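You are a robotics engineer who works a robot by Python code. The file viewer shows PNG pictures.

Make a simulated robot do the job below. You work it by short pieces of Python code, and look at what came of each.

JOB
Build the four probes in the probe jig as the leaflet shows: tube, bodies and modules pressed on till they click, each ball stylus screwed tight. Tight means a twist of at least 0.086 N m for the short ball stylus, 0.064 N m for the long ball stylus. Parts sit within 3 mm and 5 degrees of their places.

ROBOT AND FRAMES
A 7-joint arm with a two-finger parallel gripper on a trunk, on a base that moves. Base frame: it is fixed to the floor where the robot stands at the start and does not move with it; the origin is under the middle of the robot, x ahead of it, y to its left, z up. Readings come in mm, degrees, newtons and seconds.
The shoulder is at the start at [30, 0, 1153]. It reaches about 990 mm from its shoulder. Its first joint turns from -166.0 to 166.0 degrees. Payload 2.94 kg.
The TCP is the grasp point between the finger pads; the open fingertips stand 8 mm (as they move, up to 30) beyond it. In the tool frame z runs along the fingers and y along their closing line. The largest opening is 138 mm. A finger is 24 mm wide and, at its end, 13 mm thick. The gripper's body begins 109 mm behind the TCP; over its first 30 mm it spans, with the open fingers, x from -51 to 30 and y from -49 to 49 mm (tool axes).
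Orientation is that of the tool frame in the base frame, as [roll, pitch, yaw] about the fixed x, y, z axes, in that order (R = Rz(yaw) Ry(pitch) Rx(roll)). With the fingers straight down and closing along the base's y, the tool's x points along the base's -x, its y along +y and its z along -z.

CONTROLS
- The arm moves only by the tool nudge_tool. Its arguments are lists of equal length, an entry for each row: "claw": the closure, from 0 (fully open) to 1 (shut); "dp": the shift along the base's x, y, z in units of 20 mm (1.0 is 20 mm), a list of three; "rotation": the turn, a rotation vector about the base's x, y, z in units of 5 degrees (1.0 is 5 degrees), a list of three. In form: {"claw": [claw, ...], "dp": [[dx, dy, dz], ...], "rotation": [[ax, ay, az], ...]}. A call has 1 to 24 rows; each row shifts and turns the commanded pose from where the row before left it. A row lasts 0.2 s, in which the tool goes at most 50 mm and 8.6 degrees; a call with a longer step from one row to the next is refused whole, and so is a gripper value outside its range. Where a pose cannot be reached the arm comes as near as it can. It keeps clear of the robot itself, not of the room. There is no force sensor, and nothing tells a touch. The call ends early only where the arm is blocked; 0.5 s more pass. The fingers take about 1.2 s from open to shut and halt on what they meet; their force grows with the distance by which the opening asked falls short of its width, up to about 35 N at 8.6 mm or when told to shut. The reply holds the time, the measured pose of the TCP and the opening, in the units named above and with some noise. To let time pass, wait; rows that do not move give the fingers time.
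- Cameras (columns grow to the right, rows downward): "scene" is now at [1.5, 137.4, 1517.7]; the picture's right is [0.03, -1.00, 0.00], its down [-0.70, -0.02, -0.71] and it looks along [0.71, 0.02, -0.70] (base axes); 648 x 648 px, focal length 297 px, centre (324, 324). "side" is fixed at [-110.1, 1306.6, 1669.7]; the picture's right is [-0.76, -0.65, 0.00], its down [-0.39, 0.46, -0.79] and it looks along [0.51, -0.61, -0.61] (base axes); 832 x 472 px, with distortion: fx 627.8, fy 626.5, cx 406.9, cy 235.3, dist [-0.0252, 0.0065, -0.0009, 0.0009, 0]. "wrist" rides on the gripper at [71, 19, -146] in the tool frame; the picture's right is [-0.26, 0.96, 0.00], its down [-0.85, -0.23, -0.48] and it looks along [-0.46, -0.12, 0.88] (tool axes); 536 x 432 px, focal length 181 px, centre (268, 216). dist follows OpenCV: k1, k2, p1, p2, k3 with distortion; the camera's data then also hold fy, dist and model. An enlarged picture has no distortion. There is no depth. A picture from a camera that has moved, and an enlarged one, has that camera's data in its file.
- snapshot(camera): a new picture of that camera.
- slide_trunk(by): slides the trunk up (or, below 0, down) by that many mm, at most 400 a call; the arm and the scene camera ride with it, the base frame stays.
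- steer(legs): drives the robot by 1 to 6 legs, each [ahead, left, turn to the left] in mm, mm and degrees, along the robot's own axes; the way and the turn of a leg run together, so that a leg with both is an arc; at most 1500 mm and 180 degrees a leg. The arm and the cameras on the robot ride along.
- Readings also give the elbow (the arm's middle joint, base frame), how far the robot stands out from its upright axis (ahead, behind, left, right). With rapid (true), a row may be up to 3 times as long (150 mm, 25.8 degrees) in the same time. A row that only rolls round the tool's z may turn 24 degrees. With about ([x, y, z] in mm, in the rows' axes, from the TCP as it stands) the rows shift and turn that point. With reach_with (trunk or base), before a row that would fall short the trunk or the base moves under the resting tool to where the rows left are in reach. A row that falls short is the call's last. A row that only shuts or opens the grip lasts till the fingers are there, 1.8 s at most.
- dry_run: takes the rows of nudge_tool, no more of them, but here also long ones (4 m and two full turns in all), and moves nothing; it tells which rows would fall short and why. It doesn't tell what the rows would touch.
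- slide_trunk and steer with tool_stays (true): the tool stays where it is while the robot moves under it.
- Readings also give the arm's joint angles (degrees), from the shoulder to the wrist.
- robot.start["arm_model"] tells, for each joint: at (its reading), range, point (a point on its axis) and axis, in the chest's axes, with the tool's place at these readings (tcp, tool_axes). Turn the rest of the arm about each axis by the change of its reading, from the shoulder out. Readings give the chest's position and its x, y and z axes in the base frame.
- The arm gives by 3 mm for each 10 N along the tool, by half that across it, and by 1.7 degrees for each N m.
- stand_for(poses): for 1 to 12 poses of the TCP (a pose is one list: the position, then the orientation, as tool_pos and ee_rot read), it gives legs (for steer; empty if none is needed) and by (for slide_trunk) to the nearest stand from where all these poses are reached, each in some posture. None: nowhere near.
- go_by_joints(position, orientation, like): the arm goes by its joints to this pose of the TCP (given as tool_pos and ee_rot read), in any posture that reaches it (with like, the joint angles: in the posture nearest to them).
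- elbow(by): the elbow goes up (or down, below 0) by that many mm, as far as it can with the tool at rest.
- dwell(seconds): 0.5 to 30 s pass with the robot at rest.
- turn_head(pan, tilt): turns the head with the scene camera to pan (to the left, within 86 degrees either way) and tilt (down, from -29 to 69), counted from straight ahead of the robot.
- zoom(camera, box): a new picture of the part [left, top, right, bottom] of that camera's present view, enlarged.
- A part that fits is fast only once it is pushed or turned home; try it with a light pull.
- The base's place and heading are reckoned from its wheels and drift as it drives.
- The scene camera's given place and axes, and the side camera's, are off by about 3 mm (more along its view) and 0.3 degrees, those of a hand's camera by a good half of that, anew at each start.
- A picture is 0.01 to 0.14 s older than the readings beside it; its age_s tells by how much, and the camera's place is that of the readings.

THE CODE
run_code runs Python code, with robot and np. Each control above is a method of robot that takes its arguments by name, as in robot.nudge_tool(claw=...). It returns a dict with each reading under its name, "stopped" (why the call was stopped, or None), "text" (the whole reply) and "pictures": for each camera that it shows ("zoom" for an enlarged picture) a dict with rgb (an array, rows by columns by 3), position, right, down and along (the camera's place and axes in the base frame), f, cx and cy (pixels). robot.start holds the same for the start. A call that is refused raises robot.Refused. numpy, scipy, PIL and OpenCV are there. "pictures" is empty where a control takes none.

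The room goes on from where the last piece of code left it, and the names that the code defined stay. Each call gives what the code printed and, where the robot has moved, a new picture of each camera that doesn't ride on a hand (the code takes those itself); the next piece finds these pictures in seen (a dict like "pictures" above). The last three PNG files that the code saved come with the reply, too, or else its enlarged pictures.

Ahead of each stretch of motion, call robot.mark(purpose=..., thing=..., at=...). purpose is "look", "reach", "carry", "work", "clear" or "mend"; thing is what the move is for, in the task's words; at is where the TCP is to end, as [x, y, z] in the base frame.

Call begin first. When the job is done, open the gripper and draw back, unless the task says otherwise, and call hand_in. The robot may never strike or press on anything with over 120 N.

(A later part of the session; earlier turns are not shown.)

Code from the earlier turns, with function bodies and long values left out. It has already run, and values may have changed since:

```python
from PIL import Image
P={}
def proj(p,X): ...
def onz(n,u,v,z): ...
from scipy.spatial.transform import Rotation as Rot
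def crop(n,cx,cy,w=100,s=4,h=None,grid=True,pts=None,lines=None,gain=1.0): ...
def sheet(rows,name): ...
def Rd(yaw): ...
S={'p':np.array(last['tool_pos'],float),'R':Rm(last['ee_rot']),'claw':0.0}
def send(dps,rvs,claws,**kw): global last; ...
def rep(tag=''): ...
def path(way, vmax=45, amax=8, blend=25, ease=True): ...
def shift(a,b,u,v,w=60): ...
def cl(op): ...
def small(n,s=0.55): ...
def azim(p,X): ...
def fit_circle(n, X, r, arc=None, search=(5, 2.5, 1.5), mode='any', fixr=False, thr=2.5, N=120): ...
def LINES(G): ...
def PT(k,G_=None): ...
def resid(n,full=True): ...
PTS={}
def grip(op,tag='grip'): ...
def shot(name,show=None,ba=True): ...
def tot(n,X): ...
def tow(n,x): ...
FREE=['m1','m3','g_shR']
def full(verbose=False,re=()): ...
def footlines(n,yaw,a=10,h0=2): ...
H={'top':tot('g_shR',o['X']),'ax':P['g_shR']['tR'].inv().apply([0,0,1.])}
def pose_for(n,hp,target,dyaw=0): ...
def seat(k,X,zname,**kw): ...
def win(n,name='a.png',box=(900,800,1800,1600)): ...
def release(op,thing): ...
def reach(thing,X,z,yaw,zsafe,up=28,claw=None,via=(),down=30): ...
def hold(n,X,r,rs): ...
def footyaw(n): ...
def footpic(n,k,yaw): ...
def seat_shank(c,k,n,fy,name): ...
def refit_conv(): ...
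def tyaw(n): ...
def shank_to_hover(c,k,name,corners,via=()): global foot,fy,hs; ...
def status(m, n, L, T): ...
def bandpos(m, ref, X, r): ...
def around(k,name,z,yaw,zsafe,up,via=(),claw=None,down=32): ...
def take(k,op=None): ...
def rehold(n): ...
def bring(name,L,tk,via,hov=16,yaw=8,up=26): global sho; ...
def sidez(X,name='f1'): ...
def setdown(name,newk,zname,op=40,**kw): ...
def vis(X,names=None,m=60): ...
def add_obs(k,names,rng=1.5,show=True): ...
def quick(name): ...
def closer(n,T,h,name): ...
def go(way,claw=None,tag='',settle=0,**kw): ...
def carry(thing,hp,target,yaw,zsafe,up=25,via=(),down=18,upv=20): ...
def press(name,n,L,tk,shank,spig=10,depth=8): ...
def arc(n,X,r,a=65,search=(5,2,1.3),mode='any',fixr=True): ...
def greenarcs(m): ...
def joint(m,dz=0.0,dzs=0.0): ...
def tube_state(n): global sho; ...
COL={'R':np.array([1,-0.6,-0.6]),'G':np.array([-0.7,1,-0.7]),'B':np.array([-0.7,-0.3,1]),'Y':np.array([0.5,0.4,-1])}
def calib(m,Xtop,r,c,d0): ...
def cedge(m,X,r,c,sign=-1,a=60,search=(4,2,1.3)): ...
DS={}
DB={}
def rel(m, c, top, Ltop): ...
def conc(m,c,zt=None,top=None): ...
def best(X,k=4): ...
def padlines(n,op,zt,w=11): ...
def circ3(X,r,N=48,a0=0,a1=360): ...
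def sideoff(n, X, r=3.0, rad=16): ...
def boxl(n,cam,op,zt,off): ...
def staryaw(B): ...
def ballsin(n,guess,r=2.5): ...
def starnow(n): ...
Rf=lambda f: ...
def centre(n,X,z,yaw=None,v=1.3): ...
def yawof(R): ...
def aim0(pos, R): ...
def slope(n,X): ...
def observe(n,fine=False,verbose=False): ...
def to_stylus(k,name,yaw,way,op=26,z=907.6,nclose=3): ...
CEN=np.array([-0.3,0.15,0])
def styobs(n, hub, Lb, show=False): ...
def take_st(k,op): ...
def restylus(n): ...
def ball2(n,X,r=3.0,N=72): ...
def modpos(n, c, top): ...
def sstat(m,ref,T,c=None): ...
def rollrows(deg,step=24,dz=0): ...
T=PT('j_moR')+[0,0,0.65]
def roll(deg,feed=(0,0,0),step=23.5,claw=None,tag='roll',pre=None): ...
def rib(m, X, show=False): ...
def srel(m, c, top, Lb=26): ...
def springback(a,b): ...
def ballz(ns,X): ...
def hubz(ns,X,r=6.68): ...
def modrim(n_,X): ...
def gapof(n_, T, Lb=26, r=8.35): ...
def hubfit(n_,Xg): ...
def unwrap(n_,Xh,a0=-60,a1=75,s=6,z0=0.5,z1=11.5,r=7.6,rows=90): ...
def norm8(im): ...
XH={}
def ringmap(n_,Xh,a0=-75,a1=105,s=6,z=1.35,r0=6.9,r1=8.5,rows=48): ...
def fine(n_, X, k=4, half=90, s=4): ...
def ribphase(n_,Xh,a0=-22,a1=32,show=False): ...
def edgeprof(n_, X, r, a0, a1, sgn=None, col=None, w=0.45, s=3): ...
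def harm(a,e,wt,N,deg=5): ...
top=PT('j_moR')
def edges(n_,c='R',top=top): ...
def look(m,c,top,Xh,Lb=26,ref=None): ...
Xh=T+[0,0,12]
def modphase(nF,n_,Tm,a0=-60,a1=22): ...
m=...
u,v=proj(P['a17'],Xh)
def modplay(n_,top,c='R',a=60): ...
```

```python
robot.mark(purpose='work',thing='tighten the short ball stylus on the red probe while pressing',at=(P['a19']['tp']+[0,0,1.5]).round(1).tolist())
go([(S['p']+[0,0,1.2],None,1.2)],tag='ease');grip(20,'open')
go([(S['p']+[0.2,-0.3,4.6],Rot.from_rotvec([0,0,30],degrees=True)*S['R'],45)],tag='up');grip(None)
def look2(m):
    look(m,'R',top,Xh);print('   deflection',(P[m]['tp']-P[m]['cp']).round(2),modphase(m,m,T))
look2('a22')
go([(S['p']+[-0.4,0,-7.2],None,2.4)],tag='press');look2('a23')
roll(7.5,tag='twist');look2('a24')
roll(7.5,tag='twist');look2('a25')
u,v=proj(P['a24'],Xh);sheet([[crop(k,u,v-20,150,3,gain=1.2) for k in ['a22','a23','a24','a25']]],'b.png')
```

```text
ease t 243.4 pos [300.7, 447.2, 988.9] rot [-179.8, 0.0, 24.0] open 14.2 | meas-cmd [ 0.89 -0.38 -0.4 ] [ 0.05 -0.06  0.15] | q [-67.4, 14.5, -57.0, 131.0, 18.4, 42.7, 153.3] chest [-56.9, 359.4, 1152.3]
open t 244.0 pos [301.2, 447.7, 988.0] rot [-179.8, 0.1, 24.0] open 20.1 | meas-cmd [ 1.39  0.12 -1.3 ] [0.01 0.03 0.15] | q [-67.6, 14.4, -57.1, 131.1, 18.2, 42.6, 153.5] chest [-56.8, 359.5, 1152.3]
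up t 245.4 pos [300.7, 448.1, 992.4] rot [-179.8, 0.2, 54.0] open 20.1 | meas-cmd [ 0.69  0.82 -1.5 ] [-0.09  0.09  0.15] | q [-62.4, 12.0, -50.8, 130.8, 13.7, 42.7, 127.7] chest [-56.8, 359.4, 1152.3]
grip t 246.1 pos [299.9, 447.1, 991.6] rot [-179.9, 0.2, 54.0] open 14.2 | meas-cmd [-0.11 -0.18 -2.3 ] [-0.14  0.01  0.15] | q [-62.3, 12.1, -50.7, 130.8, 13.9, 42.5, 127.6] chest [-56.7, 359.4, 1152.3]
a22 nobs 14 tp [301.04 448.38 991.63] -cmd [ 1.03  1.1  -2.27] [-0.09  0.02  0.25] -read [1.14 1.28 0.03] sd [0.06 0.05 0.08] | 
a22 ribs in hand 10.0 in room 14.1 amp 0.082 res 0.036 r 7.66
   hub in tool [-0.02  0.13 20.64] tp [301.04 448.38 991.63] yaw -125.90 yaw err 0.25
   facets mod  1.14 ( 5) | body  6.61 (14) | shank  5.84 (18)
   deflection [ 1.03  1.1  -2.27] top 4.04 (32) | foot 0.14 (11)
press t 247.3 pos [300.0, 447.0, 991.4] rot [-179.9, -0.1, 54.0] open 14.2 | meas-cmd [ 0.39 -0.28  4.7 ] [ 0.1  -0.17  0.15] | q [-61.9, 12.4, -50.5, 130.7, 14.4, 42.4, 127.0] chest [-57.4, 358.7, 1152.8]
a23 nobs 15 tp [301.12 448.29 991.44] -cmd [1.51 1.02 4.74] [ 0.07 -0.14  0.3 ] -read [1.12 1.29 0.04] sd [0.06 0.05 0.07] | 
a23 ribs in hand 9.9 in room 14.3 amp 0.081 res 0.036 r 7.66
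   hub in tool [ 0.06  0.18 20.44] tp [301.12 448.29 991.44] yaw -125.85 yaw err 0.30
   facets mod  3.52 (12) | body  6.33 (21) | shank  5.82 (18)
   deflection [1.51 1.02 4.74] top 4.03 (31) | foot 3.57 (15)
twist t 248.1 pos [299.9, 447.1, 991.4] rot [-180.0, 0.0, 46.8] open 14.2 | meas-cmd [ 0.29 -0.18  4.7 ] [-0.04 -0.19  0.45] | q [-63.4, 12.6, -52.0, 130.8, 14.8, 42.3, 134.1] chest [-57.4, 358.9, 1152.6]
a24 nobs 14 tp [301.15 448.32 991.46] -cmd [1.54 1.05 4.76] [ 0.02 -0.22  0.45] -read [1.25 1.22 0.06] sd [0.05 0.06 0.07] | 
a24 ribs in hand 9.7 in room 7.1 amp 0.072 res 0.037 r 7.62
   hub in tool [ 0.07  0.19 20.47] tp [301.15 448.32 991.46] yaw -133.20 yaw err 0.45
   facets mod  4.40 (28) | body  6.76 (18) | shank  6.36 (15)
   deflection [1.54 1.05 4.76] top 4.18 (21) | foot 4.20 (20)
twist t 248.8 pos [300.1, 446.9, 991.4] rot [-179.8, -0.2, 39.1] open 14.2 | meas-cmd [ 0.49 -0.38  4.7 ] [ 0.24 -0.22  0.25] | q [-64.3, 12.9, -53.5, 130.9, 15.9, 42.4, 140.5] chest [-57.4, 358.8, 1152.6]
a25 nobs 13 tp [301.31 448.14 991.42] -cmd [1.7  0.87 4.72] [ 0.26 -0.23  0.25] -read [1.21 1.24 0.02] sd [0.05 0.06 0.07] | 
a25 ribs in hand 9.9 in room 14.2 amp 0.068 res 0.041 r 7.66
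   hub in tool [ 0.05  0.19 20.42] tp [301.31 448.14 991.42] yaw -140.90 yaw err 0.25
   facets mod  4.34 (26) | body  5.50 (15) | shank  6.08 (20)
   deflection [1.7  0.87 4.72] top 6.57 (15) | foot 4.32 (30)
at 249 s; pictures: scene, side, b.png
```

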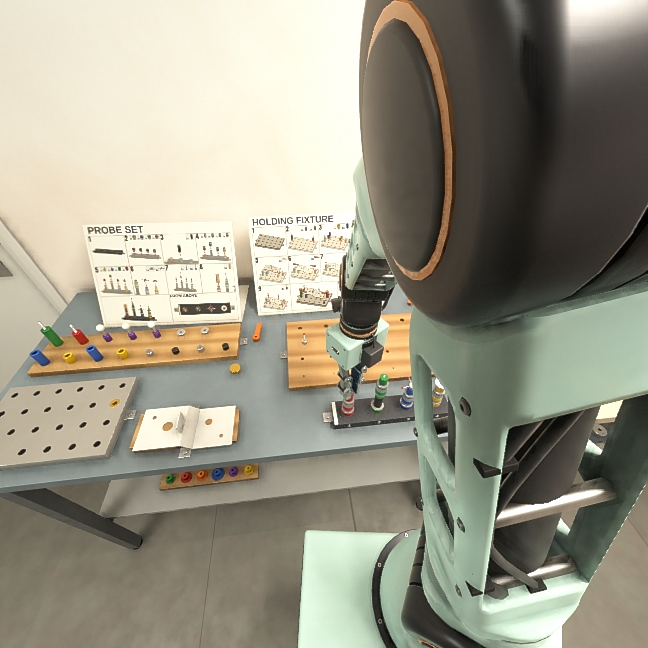

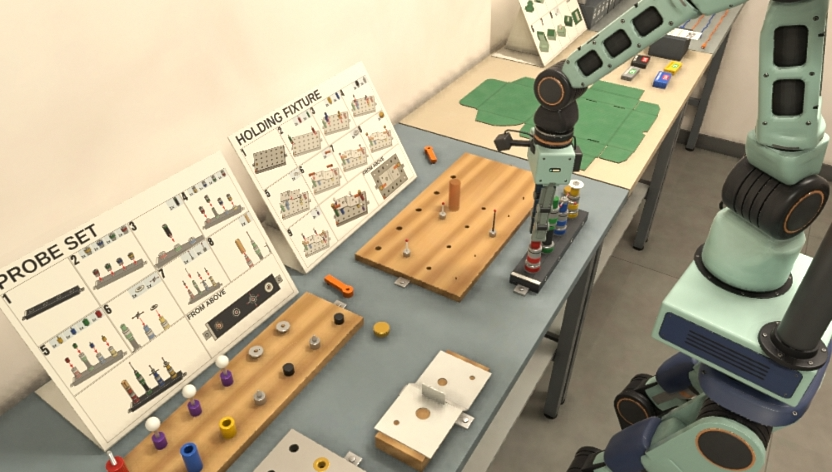

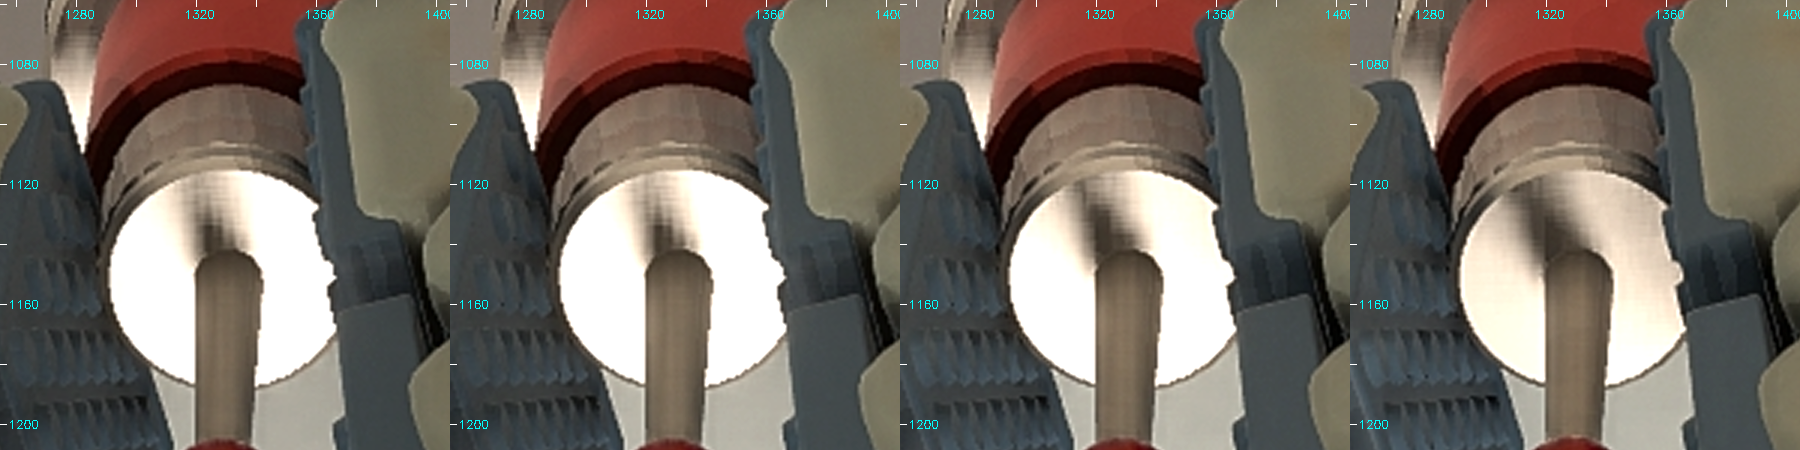

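```python
roll(7.5,tag='twist');look2('a26')
roll(7.5,tag='twist');look2('a27')
fine('a27',XH['a27']-[0,0,14],k=4,half=95,s=4);print(modphase('a27F','a27',T))
u,v=proj(P['a24'],Xh);sheet([[crop(k,u,v-20,150,3,gain=1.2) for k in ['a25','a26','a27']]],'b.png')
```

```text
twist t 249.6 pos [300.1, 447.3, 991.3] rot [-180.0, 0.0, 31.8] open 14.2 | meas-cmd [0.49 0.02 4.6 ] [-0.04 -0.19  0.45] | q [-68.0, 14.0, -57.4, 130.9, 17.5, 42.8, 146.4] chest [-57.4, 358.8, 1152.4]
a26 nobs 13 tp [301.4  448.58 991.31] -cmd [1.79 1.3  4.61] [-0.01 -0.28  0.45] -read [1.3  1.28 0.01] sd [0.05 0.05 0.07] | 
a26 ribs in hand 9.6 in room 7.2 amp 0.081 res 0.036 r 7.62
   hub in tool [ 0.14  0.25 20.32] tp [301.4  448.58 991.31] yaw -148.20 yaw err 0.45
   facets mod  8.10 (22) | body  4.43 (18) | shank  6.25 (19)
   deflection [1.79 1.3  4.61] top 5.96 (151) | foot 7.44 (19)
twist t 250.2 pos [300.0, 447.0, 991.3] rot [-179.7, -0.3, 24.5] open 14.2 | meas-cmd [ 0.39 -0.28  4.6 ] [ 0.36 -0.34  0.65] | q [-69.1, 14.3, -59.0, 131.0, 18.7, 42.9, 152.5] chest [-57.2, 358.8, 1152.4]
a27 nobs 11 tp [301.28 448.24 991.36] -cmd [1.67 0.96 4.66] [ 0.29 -0.35  0.65] -read [1.28 1.24 0.06] sd [0.06 0.05 0.07] | 
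a27 ribs in hand 9.5 in room 15.0 amp 0.078 res 0.033 r 7.72
   hub in tool [ 0.02  0.23 20.36] tp [301.28 448.24 991.36] yaw -155.50 yaw err 0.65
   facets mod  2.17 (25) | body 10.84 (19) | shank  5.98 (23)
   deflection [1.67 0.96 4.66] top 2.95 (25) | foot 2.50 (24)
top 3.01 (11) | foot 1.38 (7)
at 250 s; pictures: scene, side, b.png
```

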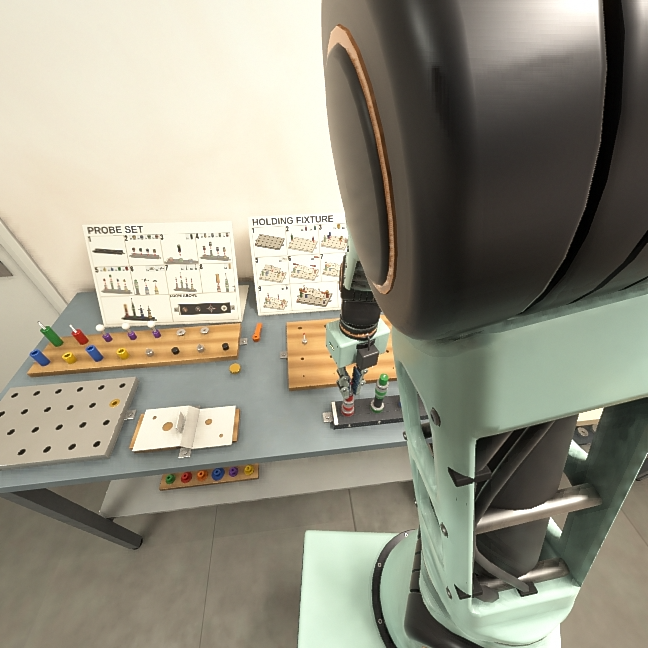

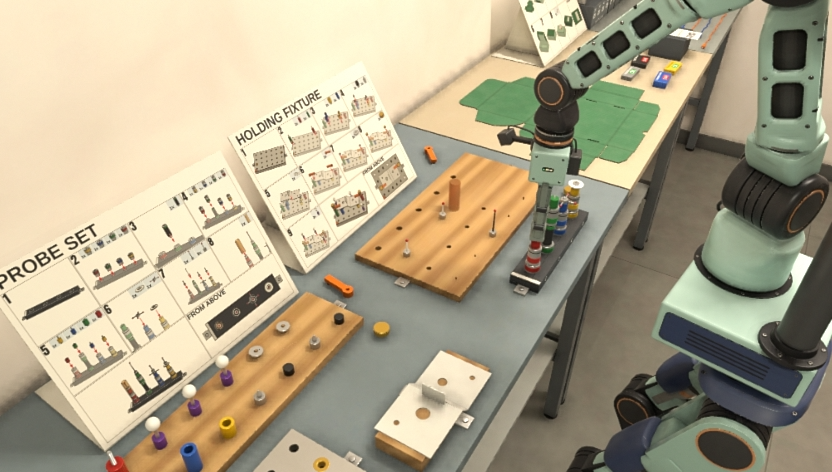

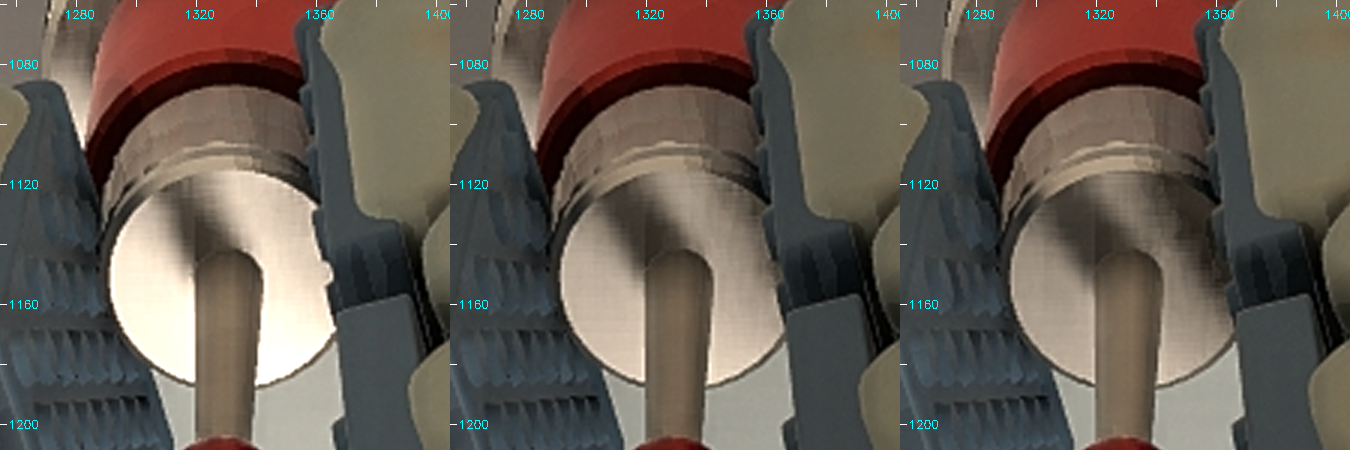

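```python
go([(S['p']+[0.4,0,6.4],None,3.2)],tag='ease');grip(20,'open')
roll(-50,feed=(0,-0.2,1.2),tag='back');grip(None)
look2('a28')
go([(S['p']+[-0.5,0,-10.0],None,3.4)],tag='press');look2('a29')
roll(22.5,step=12,tag='twist');look2('a30')
u,v=proj(P['a28'],Xh);sheet([[crop(k,u,v-20,150,3,gain=1.2) for k in ['a28','a29','a30']]],'b.png')
```

```text
ease t 251.0 pos [300.2, 446.9, 991.5] rot [-179.8, 0.0, 24.3] open 14.2 | meas-cmd [ 0.19 -0.38 -1.6 ] [ 0.14 -0.11  0.45] | q [-69.4, 14.2, -59.2, 130.9, 18.3, 43.2, 153.0] chest [-56.6, 359.8, 1152.3]
open t 251.6 pos [300.3, 447.0, 991.7] rot [-179.8, 0.0, 23.6] open 20.2 | meas-cmd [ 0.29 -0.28 -1.4 ] [ 0.14 -0.11 -0.25] | q [-69.4, 14.3, -59.3, 130.9, 18.4, 43.2, 153.5] chest [-56.6, 359.8, 1152.5]
back t 252.9 pos [300.5, 447.4, 992.0] rot [-179.9, 0.1, 73.9] open 20.2 | meas-cmd [ 0.49  0.32 -2.3 ] [-0.11 -0.06  0.05] | q [-59.9, 11.4, -48.1, 130.8, 12.6, 42.4, 109.0] chest [-56.6, 359.8, 1152.5]
grip t 253.6 pos [300.5, 447.4, 992.0] rot [-179.9, 0.1, 73.9] open 14.5 | meas-cmd [ 0.49  0.32 -2.3 ] [-0.11 -0.06  0.05] | q [-59.9, 11.4, -48.1, 130.8, 12.6, 42.4, 109.0] chest [-56.6, 359.7, 1152.5]
a28 nobs 12 tp [301.04 448.21 992.27] -cmd [ 1.03  1.14 -2.03] [-0.03 -0.03  0.05] -read [0.54 0.81 0.27] sd [0.08 0.06 0.13] | 
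a28 ribs in hand 0.8 in room 13.1 amp 0.047 res 0.036 r 7.62
   hub in tool [-0.18  0.19 21.28] tp [301.04 448.21 992.27] yaw -106.10 yaw err 0.05
   facets mod  0.71 (19) | body 11.11 (19) | shank  7.08 (16)
   deflection [ 1.03  1.14 -2.03] top 0.57 (56) | foot 0.16 (15)
press t 254.7 pos [300.6, 447.3, 991.8] rot [179.9, -0.3, 73.7] open 14.5 | meas-cmd [1.09 0.22 7.5 ] [ 0.22 -0.37 -0.15] | q [-59.6, 11.6, -47.9, 130.8, 13.1, 42.1, 108.6] chest [-58.5, 359.4, 1152.8]
a29 nobs 13 tp [301.14 448.2  992.06] -cmd [1.63 1.12 7.77] [ 0.13 -0.3  -0.04] -read [0.54 0.9  0.26] sd [0.08 0.06 0.11] | 
a29 ribs in hand 0.3 in room 13.5 amp 0.046 res 0.050 r 7.66
   hub in tool [-0.11  0.26 21.07] tp [301.14 448.2  992.06] yaw -106.19 yaw err -0.04
   facets mod  0.88 (22) | body  0.48 (21) | shank  6.89 (17)
   deflection [1.63 1.12 7.77] top 11.11 (58) | foot 1.00 (24)
twist t 255.7 pos [300.9, 447.4, 991.5] rot [179.9, -0.2, 51.5] open 14.5 | meas-cmd [1.39 0.32 7.2 ] [ 0.05 -0.39  0.15] | q [-63.4, 12.6, -52.1, 130.8, 14.8, 42.3, 129.1] chest [-58.5, 359.5, 1152.6]
a30 nobs 15 tp [301.58 448.29 991.7 ] -cmd [2.07 1.21 7.41] [-0.06 -0.4   0.2 ] -read [0.68 0.89 0.2 ] sd [0.06 0.05 0.07] | 
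a30 ribs in hand 10.2 in room 11.3 amp 0.038 res 0.051 r 7.74
   hub in tool [-0.02  0.33 20.71] tp [301.58 448.29 991.7 ] yaw -128.45 yaw err 0.20
   facets mod  5.56 (20) | body  6.85 (19) | shank  6.38 (16)
   deflection [2.07 1.21 7.41] top 4.35 (14) | foot 5.01 (21)
at 256 s; pictures: scene, side, b.png
```

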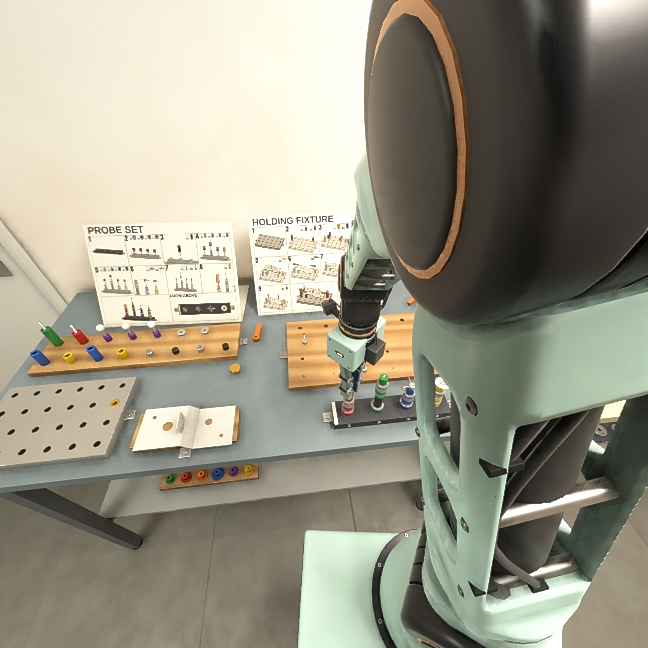

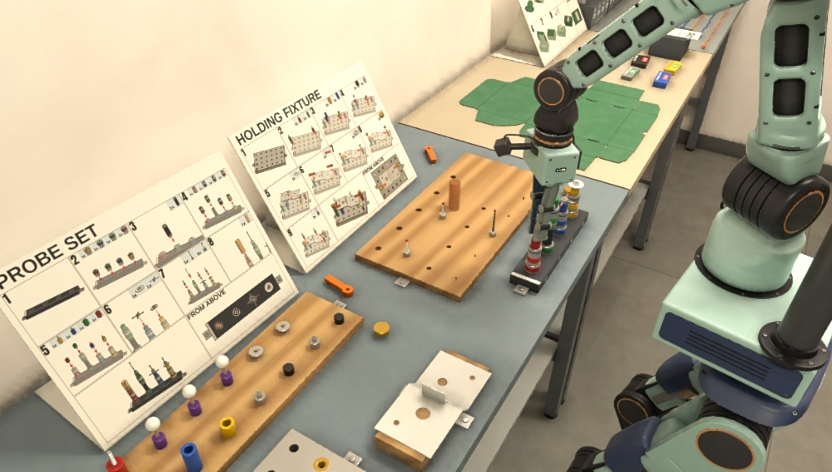

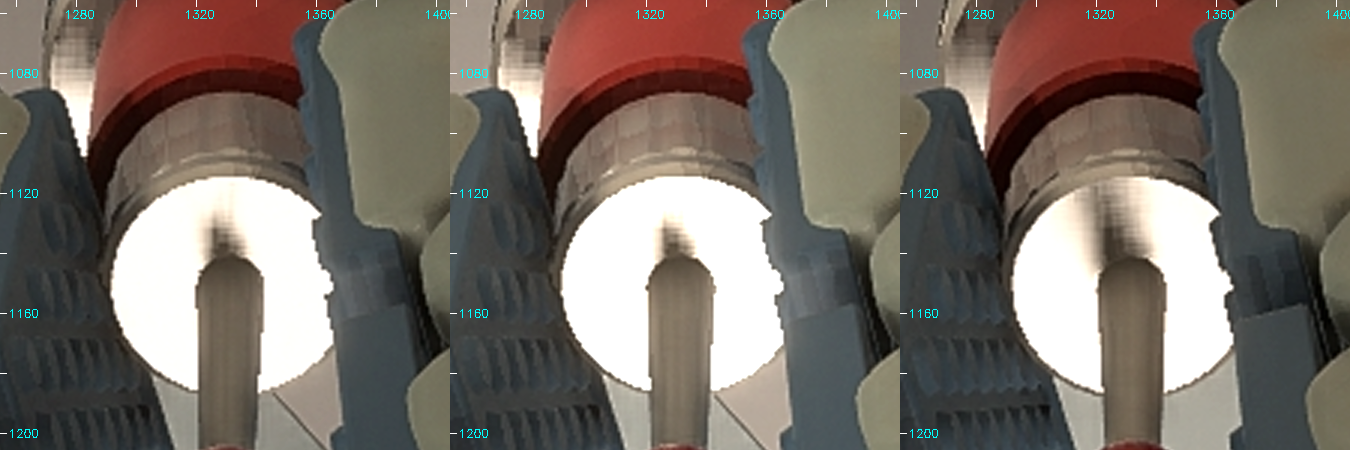

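```python
roll(7.5,tag='twist');look2('a31')
fine('a31',XH['a31']-[0,0,14],k=4,half=95,s=4);print(modphase('a31F','a31',T));ribphase('a31F',XH['a31'],show=True)
def fingers(a,b):
    return shift(a,b,1262,1110,22).round(2),shift(a,b,1400,1085,25).round(2)
for n_ in ['p_stA','a2','a3','a5','a7','a8','a10','a11','a12','a15','a17','a18','a19','a21','a22','a23','a25','a27','a28','a29','a30','a31','a10o']:
    try:
        l,r_=fingers('a23',n_);print(n_,'gap change mm %.2f'%((r_[0]-l[0])/5.6),l,r_,P[n_]['rd']['opening'])
    except Exception as ex: print(n_,ex)
```

```text
twist t 256.4 pos [302.1, 447.6, 991.8] rot [179.9, -0.4, 44.4] open 14.5 | meas-cmd [2.59 0.52 7.5 ] [ 0.17 -0.54  0.55] | q [-64.6, 12.7, -53.6, 131.0, 15.7, 42.2, 135.4] chest [-58.4, 359.5, 1152.5]
a31 nobs 13 tp [301.62 448.39 991.75] -cmd [2.11 1.32 7.45] [ 0.23 -0.43  0.83] -read [-0.48  0.79 -0.05] sd [0.06 0.06 0.07] | 
a31 ribs in hand 6.4 in room 8.3 amp 0.042 res 0.047 r 7.76
   hub in tool [-0.21  0.22 20.75] tp [301.62 448.39 991.75] yaw -135.32 yaw err 0.83
   facets mod  0.79 (16) | body  5.74 (17) | shank  6.11 (15)
   deflection [2.11 1.32 7.45] top 3.18 (27) | foot 0.52 (14)
top 3.92 (30) | foot 2.17 (8)
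a31F ribs in hand 6.7 in room 7.9 amp 0.063 res 0.038 r 7.70
p_stA gap change mm 0.23 [-0.97  0.63] [ 0.34 14.17] 14.6
a2 gap change mm -0.13 [-0.91  1.07] [-1.65  0.32] 14.6
a3 gap change mm 0.18 [-1.6  0.1] [-0.58  8.06] 14.5
a5 gap change mm -0.24 [-0.18  0.52] [-1.55  8.54] 14.2
a7 gap change mm -0.60 [0.68 0.3 ] [-2.7   9.53] 13.9
a8 gap change mm -0.14 [1.08 0.77] [  0.27 -24.53] 13.9
a10 gap change mm -0.90 [2.18 6.92] [-2.87  1.1 ] 14.4
a11 gap change mm 2.14 [ 0.05 -0.15] [12.05 22.95] 14.4
a12 gap change mm -0.22 [0.97 1.85] [ -0.26 -24.53] 14.4
a15 gap change mm -0.37 [0.81 7.25] [-1.25  0.33] 14.2
a17 gap change mm -0.49 [1.   7.17] [-1.76  0.7 ] 14.2
a18 gap change mm -0.18 [0.04 5.54] [-0.95  0.75] 14.2
a19 gap change mm -0.18 [0.19 6.54] [-0.81  0.45] 14.2
a21 gap change mm -0.31 [0.94 9.18] [-0.81  0.24] 14.2
a22 gap change mm -0.05 [-0.09  0.39] [-0.39  0.03] 14.2
a23 gap change mm -0.00 [-0.03  0.02] [-0.05  0.01] 14.2
a25 gap change mm -0.58 [ 0.12 -0.27] [-3.12  1.56] 14.2
a27 gap change mm 0.06 [ 0.27 -0.15] [  0.59 -23.93] 14.2
a28 gap change mm -0.66 [ 0.1  -0.87] [-3.59  1.05] 14.5
a29 gap change mm -0.69 [ 0.19 -1.18] [-3.66  1.17] 14.5
a30 gap change mm -0.38 [-0.   -2.12] [-2.12  0.81] 14.5
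a31 gap change mm -0.67 [ 0.19 -0.67] [-3.55  0.96] 14.5
a10o index 51 is out of bounds for axis 0 with size 51
at 256 s; pictures: scene, side, 3132_zoom.png, 3133_zoom.png, 3134_zoom.png
```

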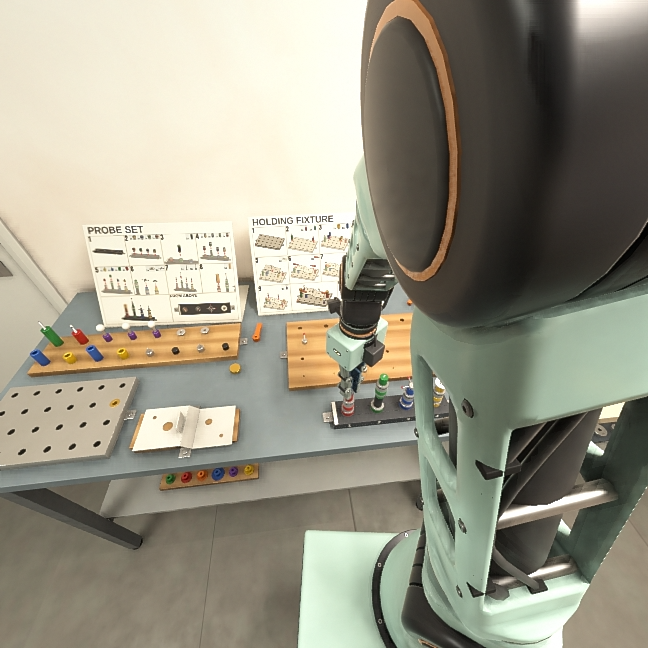

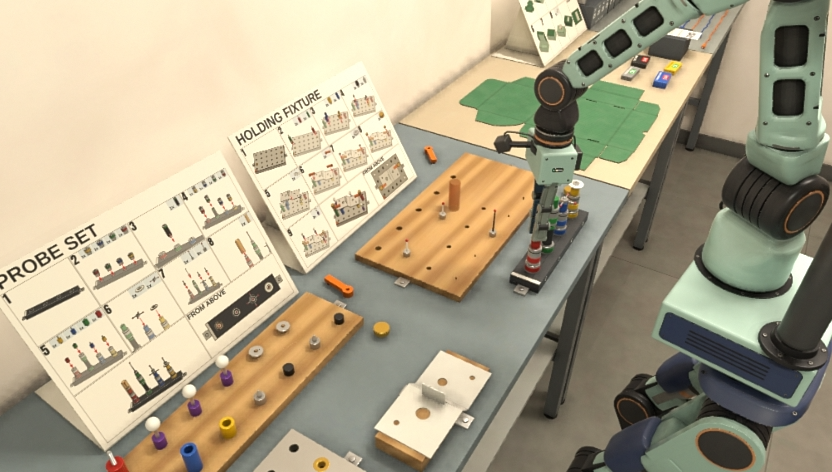

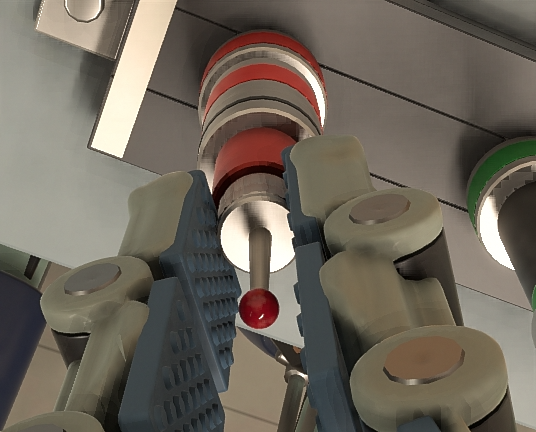

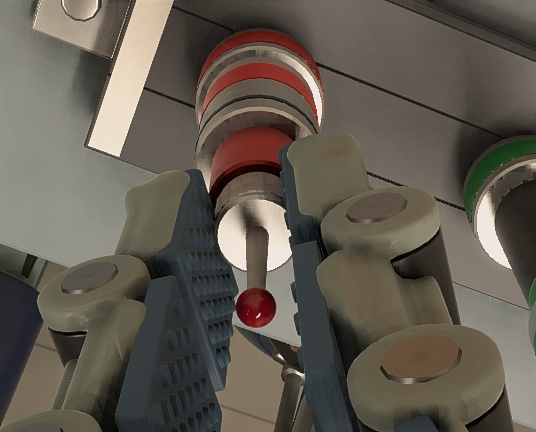

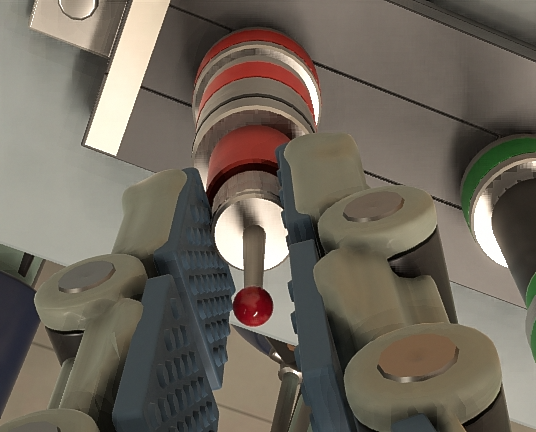

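```python
robot.mark(purpose='work',thing='light pull on the red probe',at=(P['a31']['tp']+[0,0,2]).round(1).tolist())
go([(S['p']+[0.5,-0.1,8.6],None,3.0),(S['p']+[0.6,-0.3,11.8],None,1.1)],tag='pull')
m='a32';shot(m);dz=P[m]['tp'][2]-P['a31']['tp'][2];print('hand rose',dz,P[m]['tp'],'yaw',yawof(P[m]['tR']))
modpos('a31','R',top);modpos(m,'R',top);modpos(m,'R',top+[0,0,dz]);modplay(m,top+[0,0,dz])
u,v=proj(P[m],top-[0,0,30]);sheet([[crop(k,u,v,220,3.5,gain=1.2) for k in ['a31',m]]],'b.png');sidez(T-[0,0,30],'f1')
```

```text
pull t 258.0 pos [300.4, 447.7, 994.0] rot [180.0, -0.2, 44.2] open 14.5 | meas-cmd [ 0.29  0.92 -2.1 ] [ 0.1  -0.33  0.35] | q [-65.4, 12.0, -54.1, 131.1, 14.5, 42.5, 136.8] chest [-57.1, 359.5, 1152.7]
a32 nobs 13 tp [300.92 448.09 993.73] -cmd [ 0.81  1.32 -2.36] [ 0.07 -0.38  0.36] -read [ 0.52  0.39 -0.27] sd [0.06 0.06 0.07] | 
hand rose 1.9868066571608551 [300.92 448.09 993.73] yaw -135.78676902993993
a31 foot [ 0.32 -0.16] 0.93 body [ 0.32 -0.11] 0.99 shank [ 0.15 -0.16] 0.98
a32 foot [-0.54  0.37] 0.3 body [-0.47 -0.51] 0.95 shank [-0.4  -0.42] 1.0
a32 foot [-0.32 -0.52] 0.95 body [ 0.   -0.28] 0.96 shank [ 0.01 -0.21] 0.99
a32     module-body top: along -0.16 across -0.03 | module-band: along -0.24 across -0.05 frac 0.90 0.94
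at 258 s; pictures: scene, side, b.png, f1.png
```

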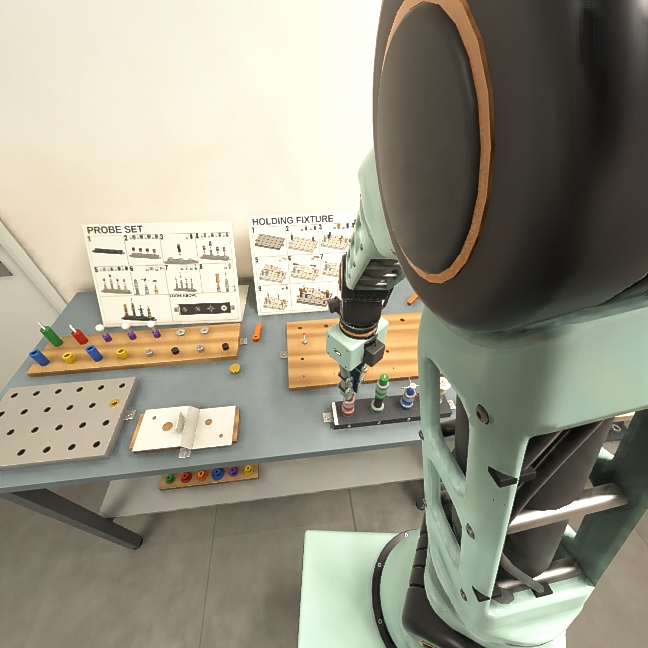

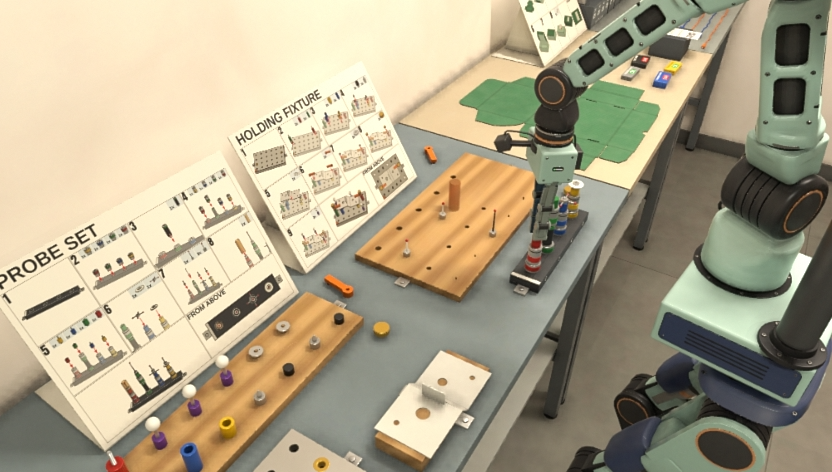

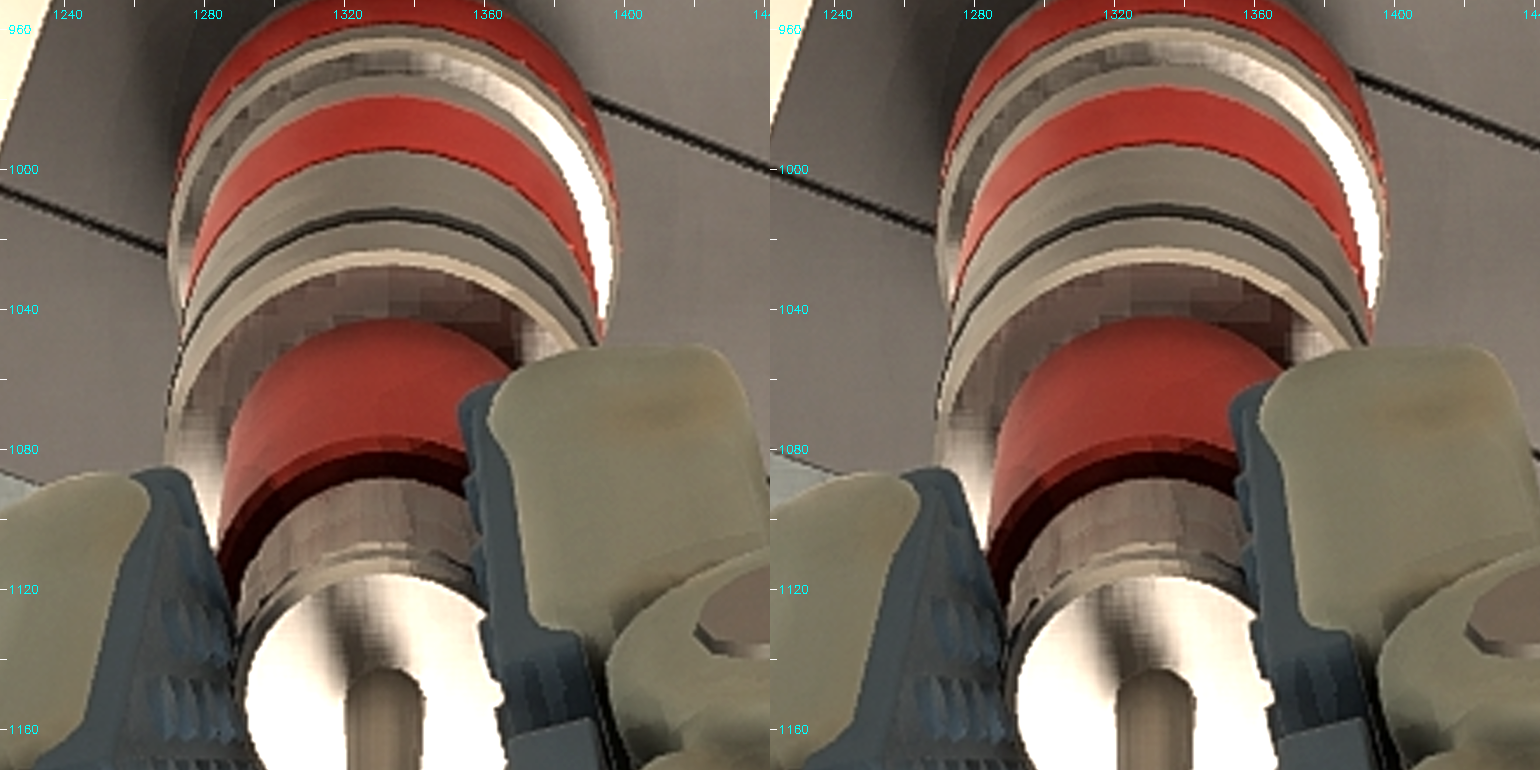

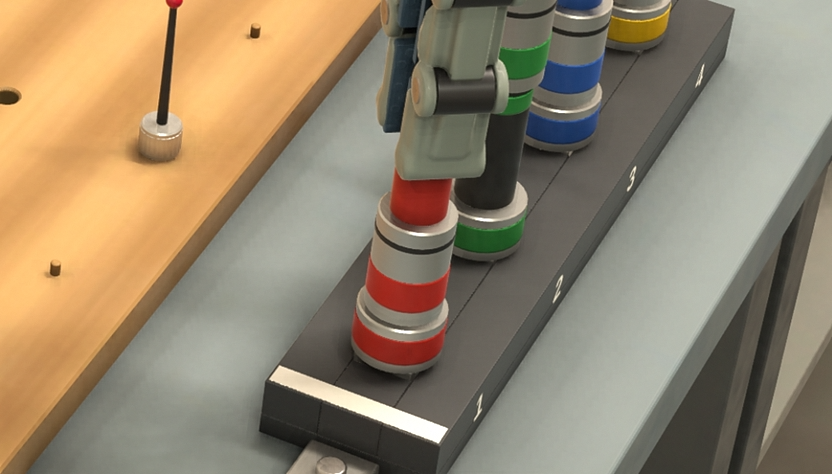

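```python
P['sp']=P['f1']
robot.mark(purpose='work',thing='set the red probe back in its pocket',at=P['a31']['tp'].round(1).tolist())
go([(S['p']+[-0.35,0,-3.9],None,2.0)],tag='down')
release(26,'short ball stylus')
sidez(T-[0,0,30],'f1');u,v=proj(P['f1'],top-[0,0,66]+[-7,12,0]);print('shank moved in the side picture by',shift('sp','f1',int(u)-3,int(v)+5,18))
shot('a33');modpos('a33','R',top);gapof('a33',T+[0,-0.1,0])
p0=S['p'].copy()
def to_stylus(k,name,yaw,way,op=26,z=908.4,nclose=0):
    X=PT(k);R=Rd(yaw);a=aim0(np.array([X[0],X[1],z])-R.apply(CEN),R);R1=S['R'];Rf=lambda f:Rot.from_rotvec(f*(a[1]*R1.inv()).as_rotvec())*R1
    robot.mark(purpose='reach',thing=name,at=[round(X[0],1),round(X[1],1),z])
    top=X[2]+3+30+8
    w=[(np.array(p,float),Rf(f),v) for p,f,v in way]+[(np.r_[a[0][:2],top+4],Rf(0.88),36),(a[0]+[0,0,18],a[1],24),(a[0]+[0,0,3],a[1],10),(a[0],a[1],2)]
    dps,rvs=path(w);c=[S['claw']]*nclose+[cl(op)]*(len(dps)-nclose)
    send(dps,rvs,c);rep('reach')
    n='o_'+k;shot(n);FREE.append(n);full(re=[n]);resid(n)
    print('ball in tool',tot(n,PT(k)),'hub',tot(n,np.r_[PT(k)[:2],887.7]),'want',CEN)
    Image.fromarray(small(n,0.5)).save('a.png');return n
n=to_stylus('stC','short ball stylus',-30,[(p0+[0,0,14],0.04,14),(p0+[0,0,46],0.2,26),(p0+[40,22,52],0.33,40),((455,530,1005),0.68,45)])
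sidez(PT('stC')-[0,0,15],'f1')
```

```text
down t 258.5 pos [300.7, 448.3, 993.3] rot [179.9, -0.3, 44.2] open 14.5 | meas-cmd [0.94 1.52 1.1 ] [ 0.1  -0.47  0.35] | q [-65.1, 12.3, -53.8, 131.2, 15.1, 42.1, 136.3] chest [-57.4, 359.4, 1152.9]
release t 259.2 pos [299.8, 447.2, 990.7] rot [-179.8, 0.0, 44.1] open 26.0 | meas-cmd [ 0.04  0.42 -1.5 ] [ 0.1  -0.05  0.25] | q [-64.4, 13.0, -53.5, 131.0, 15.8, 42.5, 135.5] chest [-57.2, 359.4, 1152.6]
shank moved in the side picture by [-1.81  4.03]
a33 nobs 12 tp [300.65 447.86 989.8 ] -cmd [ 0.89  1.08 -2.4 ] [0.09 0.08 0.3 ] -read [ 0.85  0.66 -0.9 ] sd [0.06 0.06 0.07] | 
a33 foot [-0.14 -0.28] 0.98 body [ 0.15 -0.19] 0.98 shank [ 0.08 -0.22] 0.96
a33 gap by hub 0.28 by ball 0.19 mod [-0.01  0.05] 0.98
reach t 263.1 pos [519.1, 566.1, 908.2] rot [179.8, 0.1, 150.1] open 26.0 | meas-cmd [ 0.66  1.32 -1.3 ] [ 0.16 -0.05  0.25] | q [-34.6, 49.3, -21.7, 81.3, 20.6, 53.2, 37.2] chest [-57.1, 359.5, 1152.9]
o_stC nobs 6 tp [518.85 566.04 907.84] -cmd [ 0.41  1.26 -1.66] [0.14 0.04 0.27] -read [-0.25 -0.06 -0.36] sd [0.05 0.05 0.09] | 
o_stC nobs 6 tp [519.03 565.74 907.88] -cmd [ 0.6   0.96 -1.61] [0.14 0.04 0.27] -read [-0.07 -0.36 -0.32] sd [0.11 0.1  0.11] | bF(0.1,0.3) bB(-0.1,-0.5) bLf(-0.6,-0.7) stC(0.0,-0.1) ho_moY(0.2,-0.1) ho_boR(0.0,-0.2)
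ball in tool [-1.09 -1.13 -5.88] hub [-1.07 -1.19 20.18] want [-0.3   0.15  0.  ]
at 263 s; pictures: scene, side, a.png, f1.png
```

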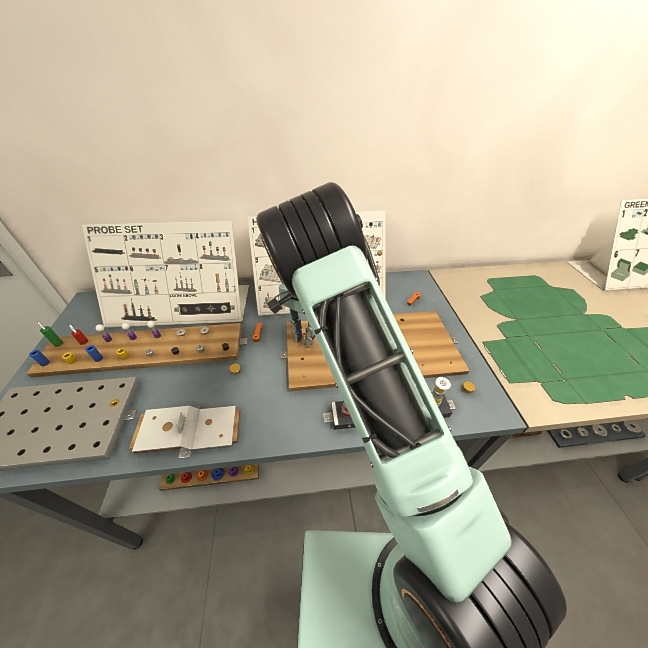

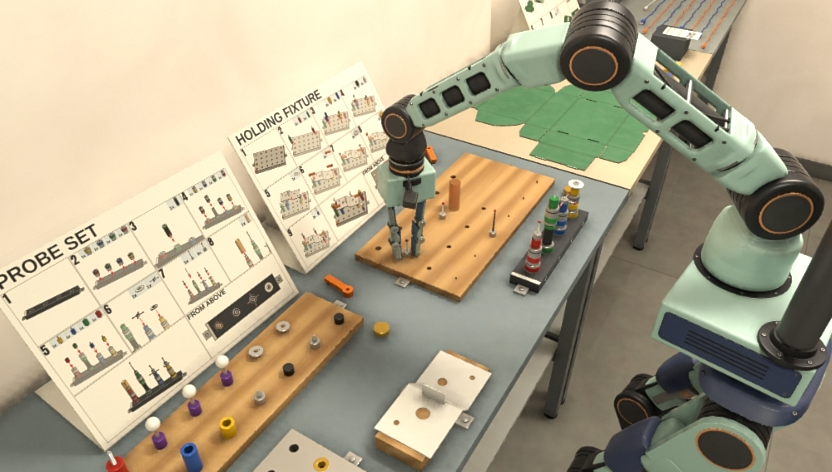

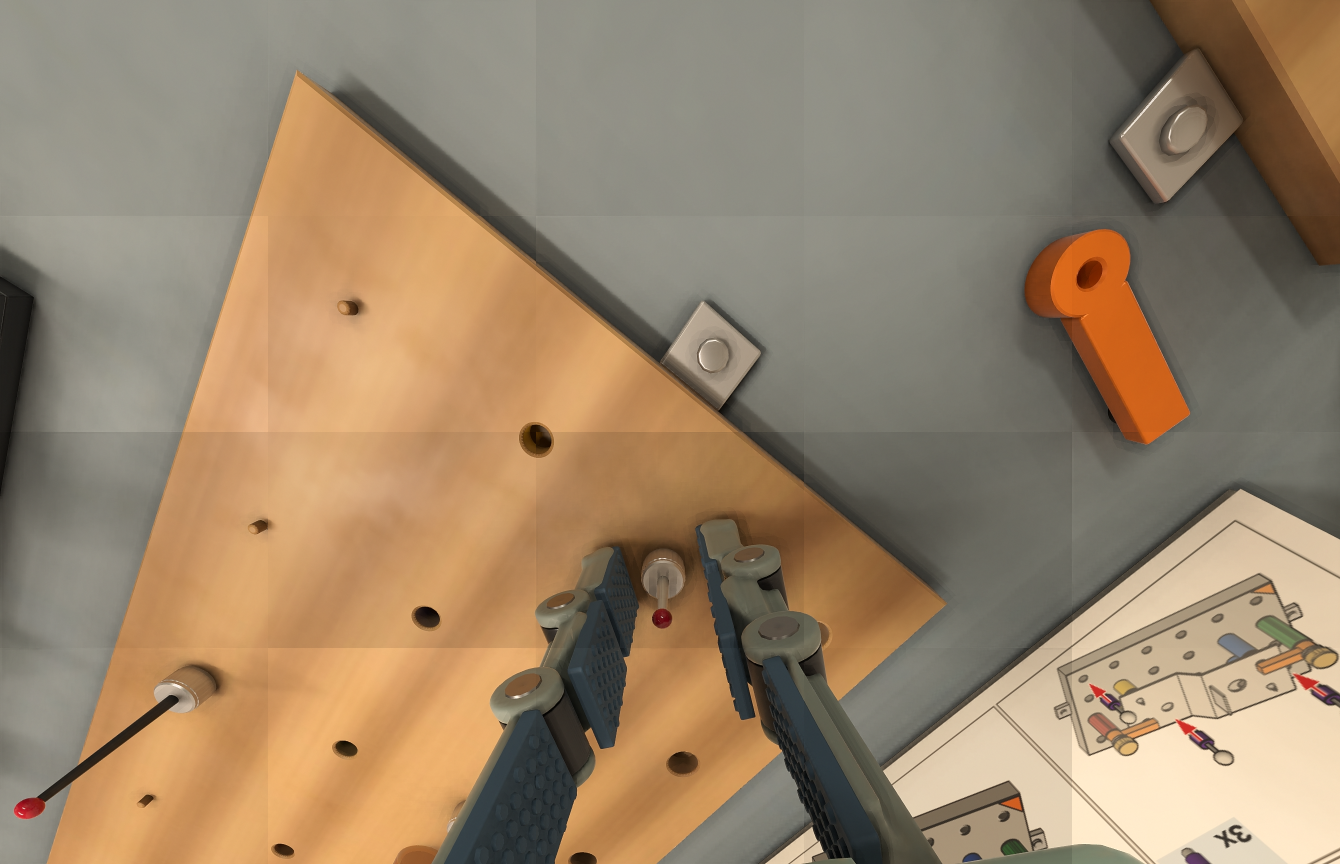

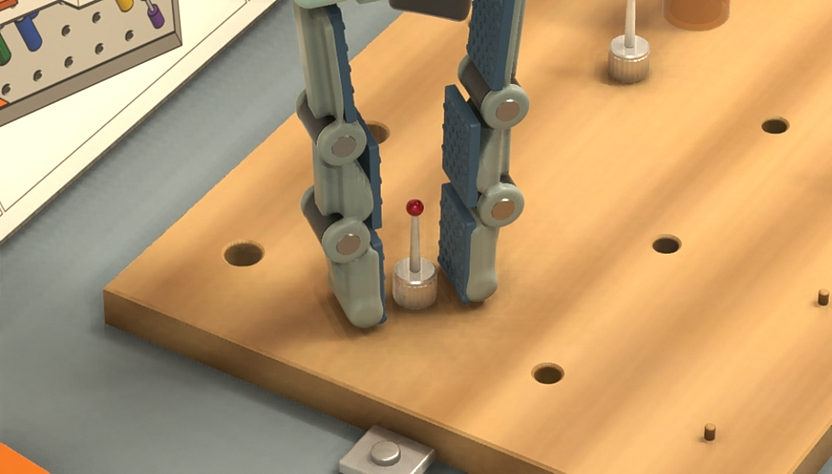

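```python
FREE[:]=['a33','o_stC'];CEN=np.array([-0.1,0.17,0])
def take_st(k,op=None):
    Lb=26 if k!='stL' else 52.1
    grip(op);PTS[k]['on']=False
    g='g_'+k;shot(g);full(re=[g])
    X=PT(k)-[0,0,Lb];b=onz(g,*ball2(g,PT(k))['uv'],PT(k)[2]);h=hubfit(g,b-[0,0,Lb]);print('moved',(h-X).round(2),(b-PT(k)).round(2))
    H.clear();H.update(top=tot(g,h),ball=tot(g,b),Lb=Lb,k=k,g=g,ax=np.array([0,0,-1.]));print('in tool',H['top'],H['ball'])
centre('o_stC',PT('stC'),908.3)
take_st('stC')
sho=H['top']-H['ax']*12
topY=np.array([330.75,240.35,PT('j_moY')[2]]);T=topY+[0,0,0.65+8]
carry('short ball stylus',sho,T+[0,0,8.5],126,0,up=14,upv=7,via=[(514,552,962),(480,460,1012),(440,360,1030),(395,272,1030)],down=16)
n='h_stC';shot(n);FREE.append(n);full(re=[n]);resid(n)
def axis_of(n_,c,top):
    top=np.array(top,float)
    b=cedge(n_,top-[0,0,19.1+DB[c]],12.7,c,search=(5,2,1.3));s=cedge(n_,top-[0,0,57.1+DS[c]],14.9,c,search=(5,2,1.3))
    k=fit_circle(n_,np.r_[b['X'][:2],top[2]-19.4],11.7,arc=(-60,60),search=(2.5,1.5,1.2),fixr=True,N=240,thr=2)
    print(n_,'body top',(k['X']-top)[:2].round(2),round(k['frac'],2),'band',(b['X']-top)[:2].round(2),round(b['frac'],2),'shank',(s['X']-top)[:2].round(2),round(s['frac'],2));return b['X'][:2]
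def ballpx(n_): X=tow(n_,H['ball']);return (ball2(n_,X)['uv']-proj(P[n_],X)).round(2)
xy=axis_of(n,'Y',topY);axis_of('s_disc','Y',topY)
print('hub bottom off',tow(n,sho)-T,'ball px',ballpx(n))
Image.fromarray(small(n,0.5)).save('a.png');u,v=proj(P[n],tow(n,sho));sheet([[crop(n,u,v,300,3.3)]],'b.png');sidez(T,'f1')
```

```text
centre t 263.6 pos [517.6, 564.0, 908.2] rot [179.8, 0.1, 150.1] open 26.0 | meas-cmd [-1.03  0.85 -1.71] [ 0.26 -0.15  0.25] | q [-34.5, 49.3, -21.7, 81.4, 20.6, 53.1, 37.1] chest [-57.1, 359.4, 1152.9]
grip t 264.4 pos [518.4, 563.1, 908.0] rot [179.8, 0.1, 150.1] open 14.5 | meas-cmd [-0.23 -0.05 -1.91] [ 0.26 -0.15  0.25] | q [-34.4, 49.2, -21.7, 81.5, 20.6, 53.1, 37.0] chest [-57.1, 359.4, 1152.9]
g_stC nobs 7 tp [518.95 563.43 907.58] -cmd [ 0.31  0.28 -2.34] [ 0.28 -0.05  0.23] -read [ 0.55  0.33 -0.42] sd [0.06 0.06 0.09] | 
moved [-0.33 -1.02  0.  ] [-0.4  -0.82  0.  ]
in tool [-0.23 -0.2  19.82] [-0.07  0.02 -6.18]
carry t 270.7 pos [330.3, 239.6, 1008.1] rot [179.8, -0.2, -53.9] open 14.5 | meas-cmd [ 0.41  0.23 -1.49] [-0.18  0.11  0.39] | q [16.4, 11.0, -2.0, 123.3, 0.2, 45.7, -144.7] chest [-57.1, 359.4, 1152.5]
h_stC nobs 14 tp [ 331.06  239.56 1007.7 ] -cmd [ 1.17  0.19 -1.89] [-0.24  0.14  0.36] -read [ 0.76 -0.04 -0.4 ] sd [0.09 0.12 0.13] | sB(0.0,-1.7)
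h_stC nobs 14 tp [ 331.03  239.58 1007.69] -cmd [ 1.13  0.21 -1.9 ] [-0.24  0.14  0.35] -read [ 0.73 -0.02 -0.41] sd [0.13 0.14 0.14] | bF(0.1,0.1) bR(-0.3,-0.2) bB(0.2,-0.1) bLf(-0.0,0.1) jF(-0.6,-0.2) jB(-0.1,1.6) jR(-0.6,-0.6) sF(0.2,-0.7) sB(0.2,-1.1) stB(0.2,0.0) stL(-0.1,0.0) ho_moR(-0.1,0.2) ho_moG(0.0,0.2) ho_tube(0.1,0.2)
h_stC body top [-0.23 -0.24] 0.85 band [-0.22 -0.12] 1.0 shank [-0.25 -0.08] 1.0
s_disc body top [-0.22 -0.44] 0.88 band [-0.21 -0.3 ] 1.0 shank [-0.21 -0.25] 1.0
hub bottom off [ 0.27 -0.65  8.82] ball px [-0.04 -0.14]
at 271 s; pictures: scene, side, a.png, b.png, f1.png
```

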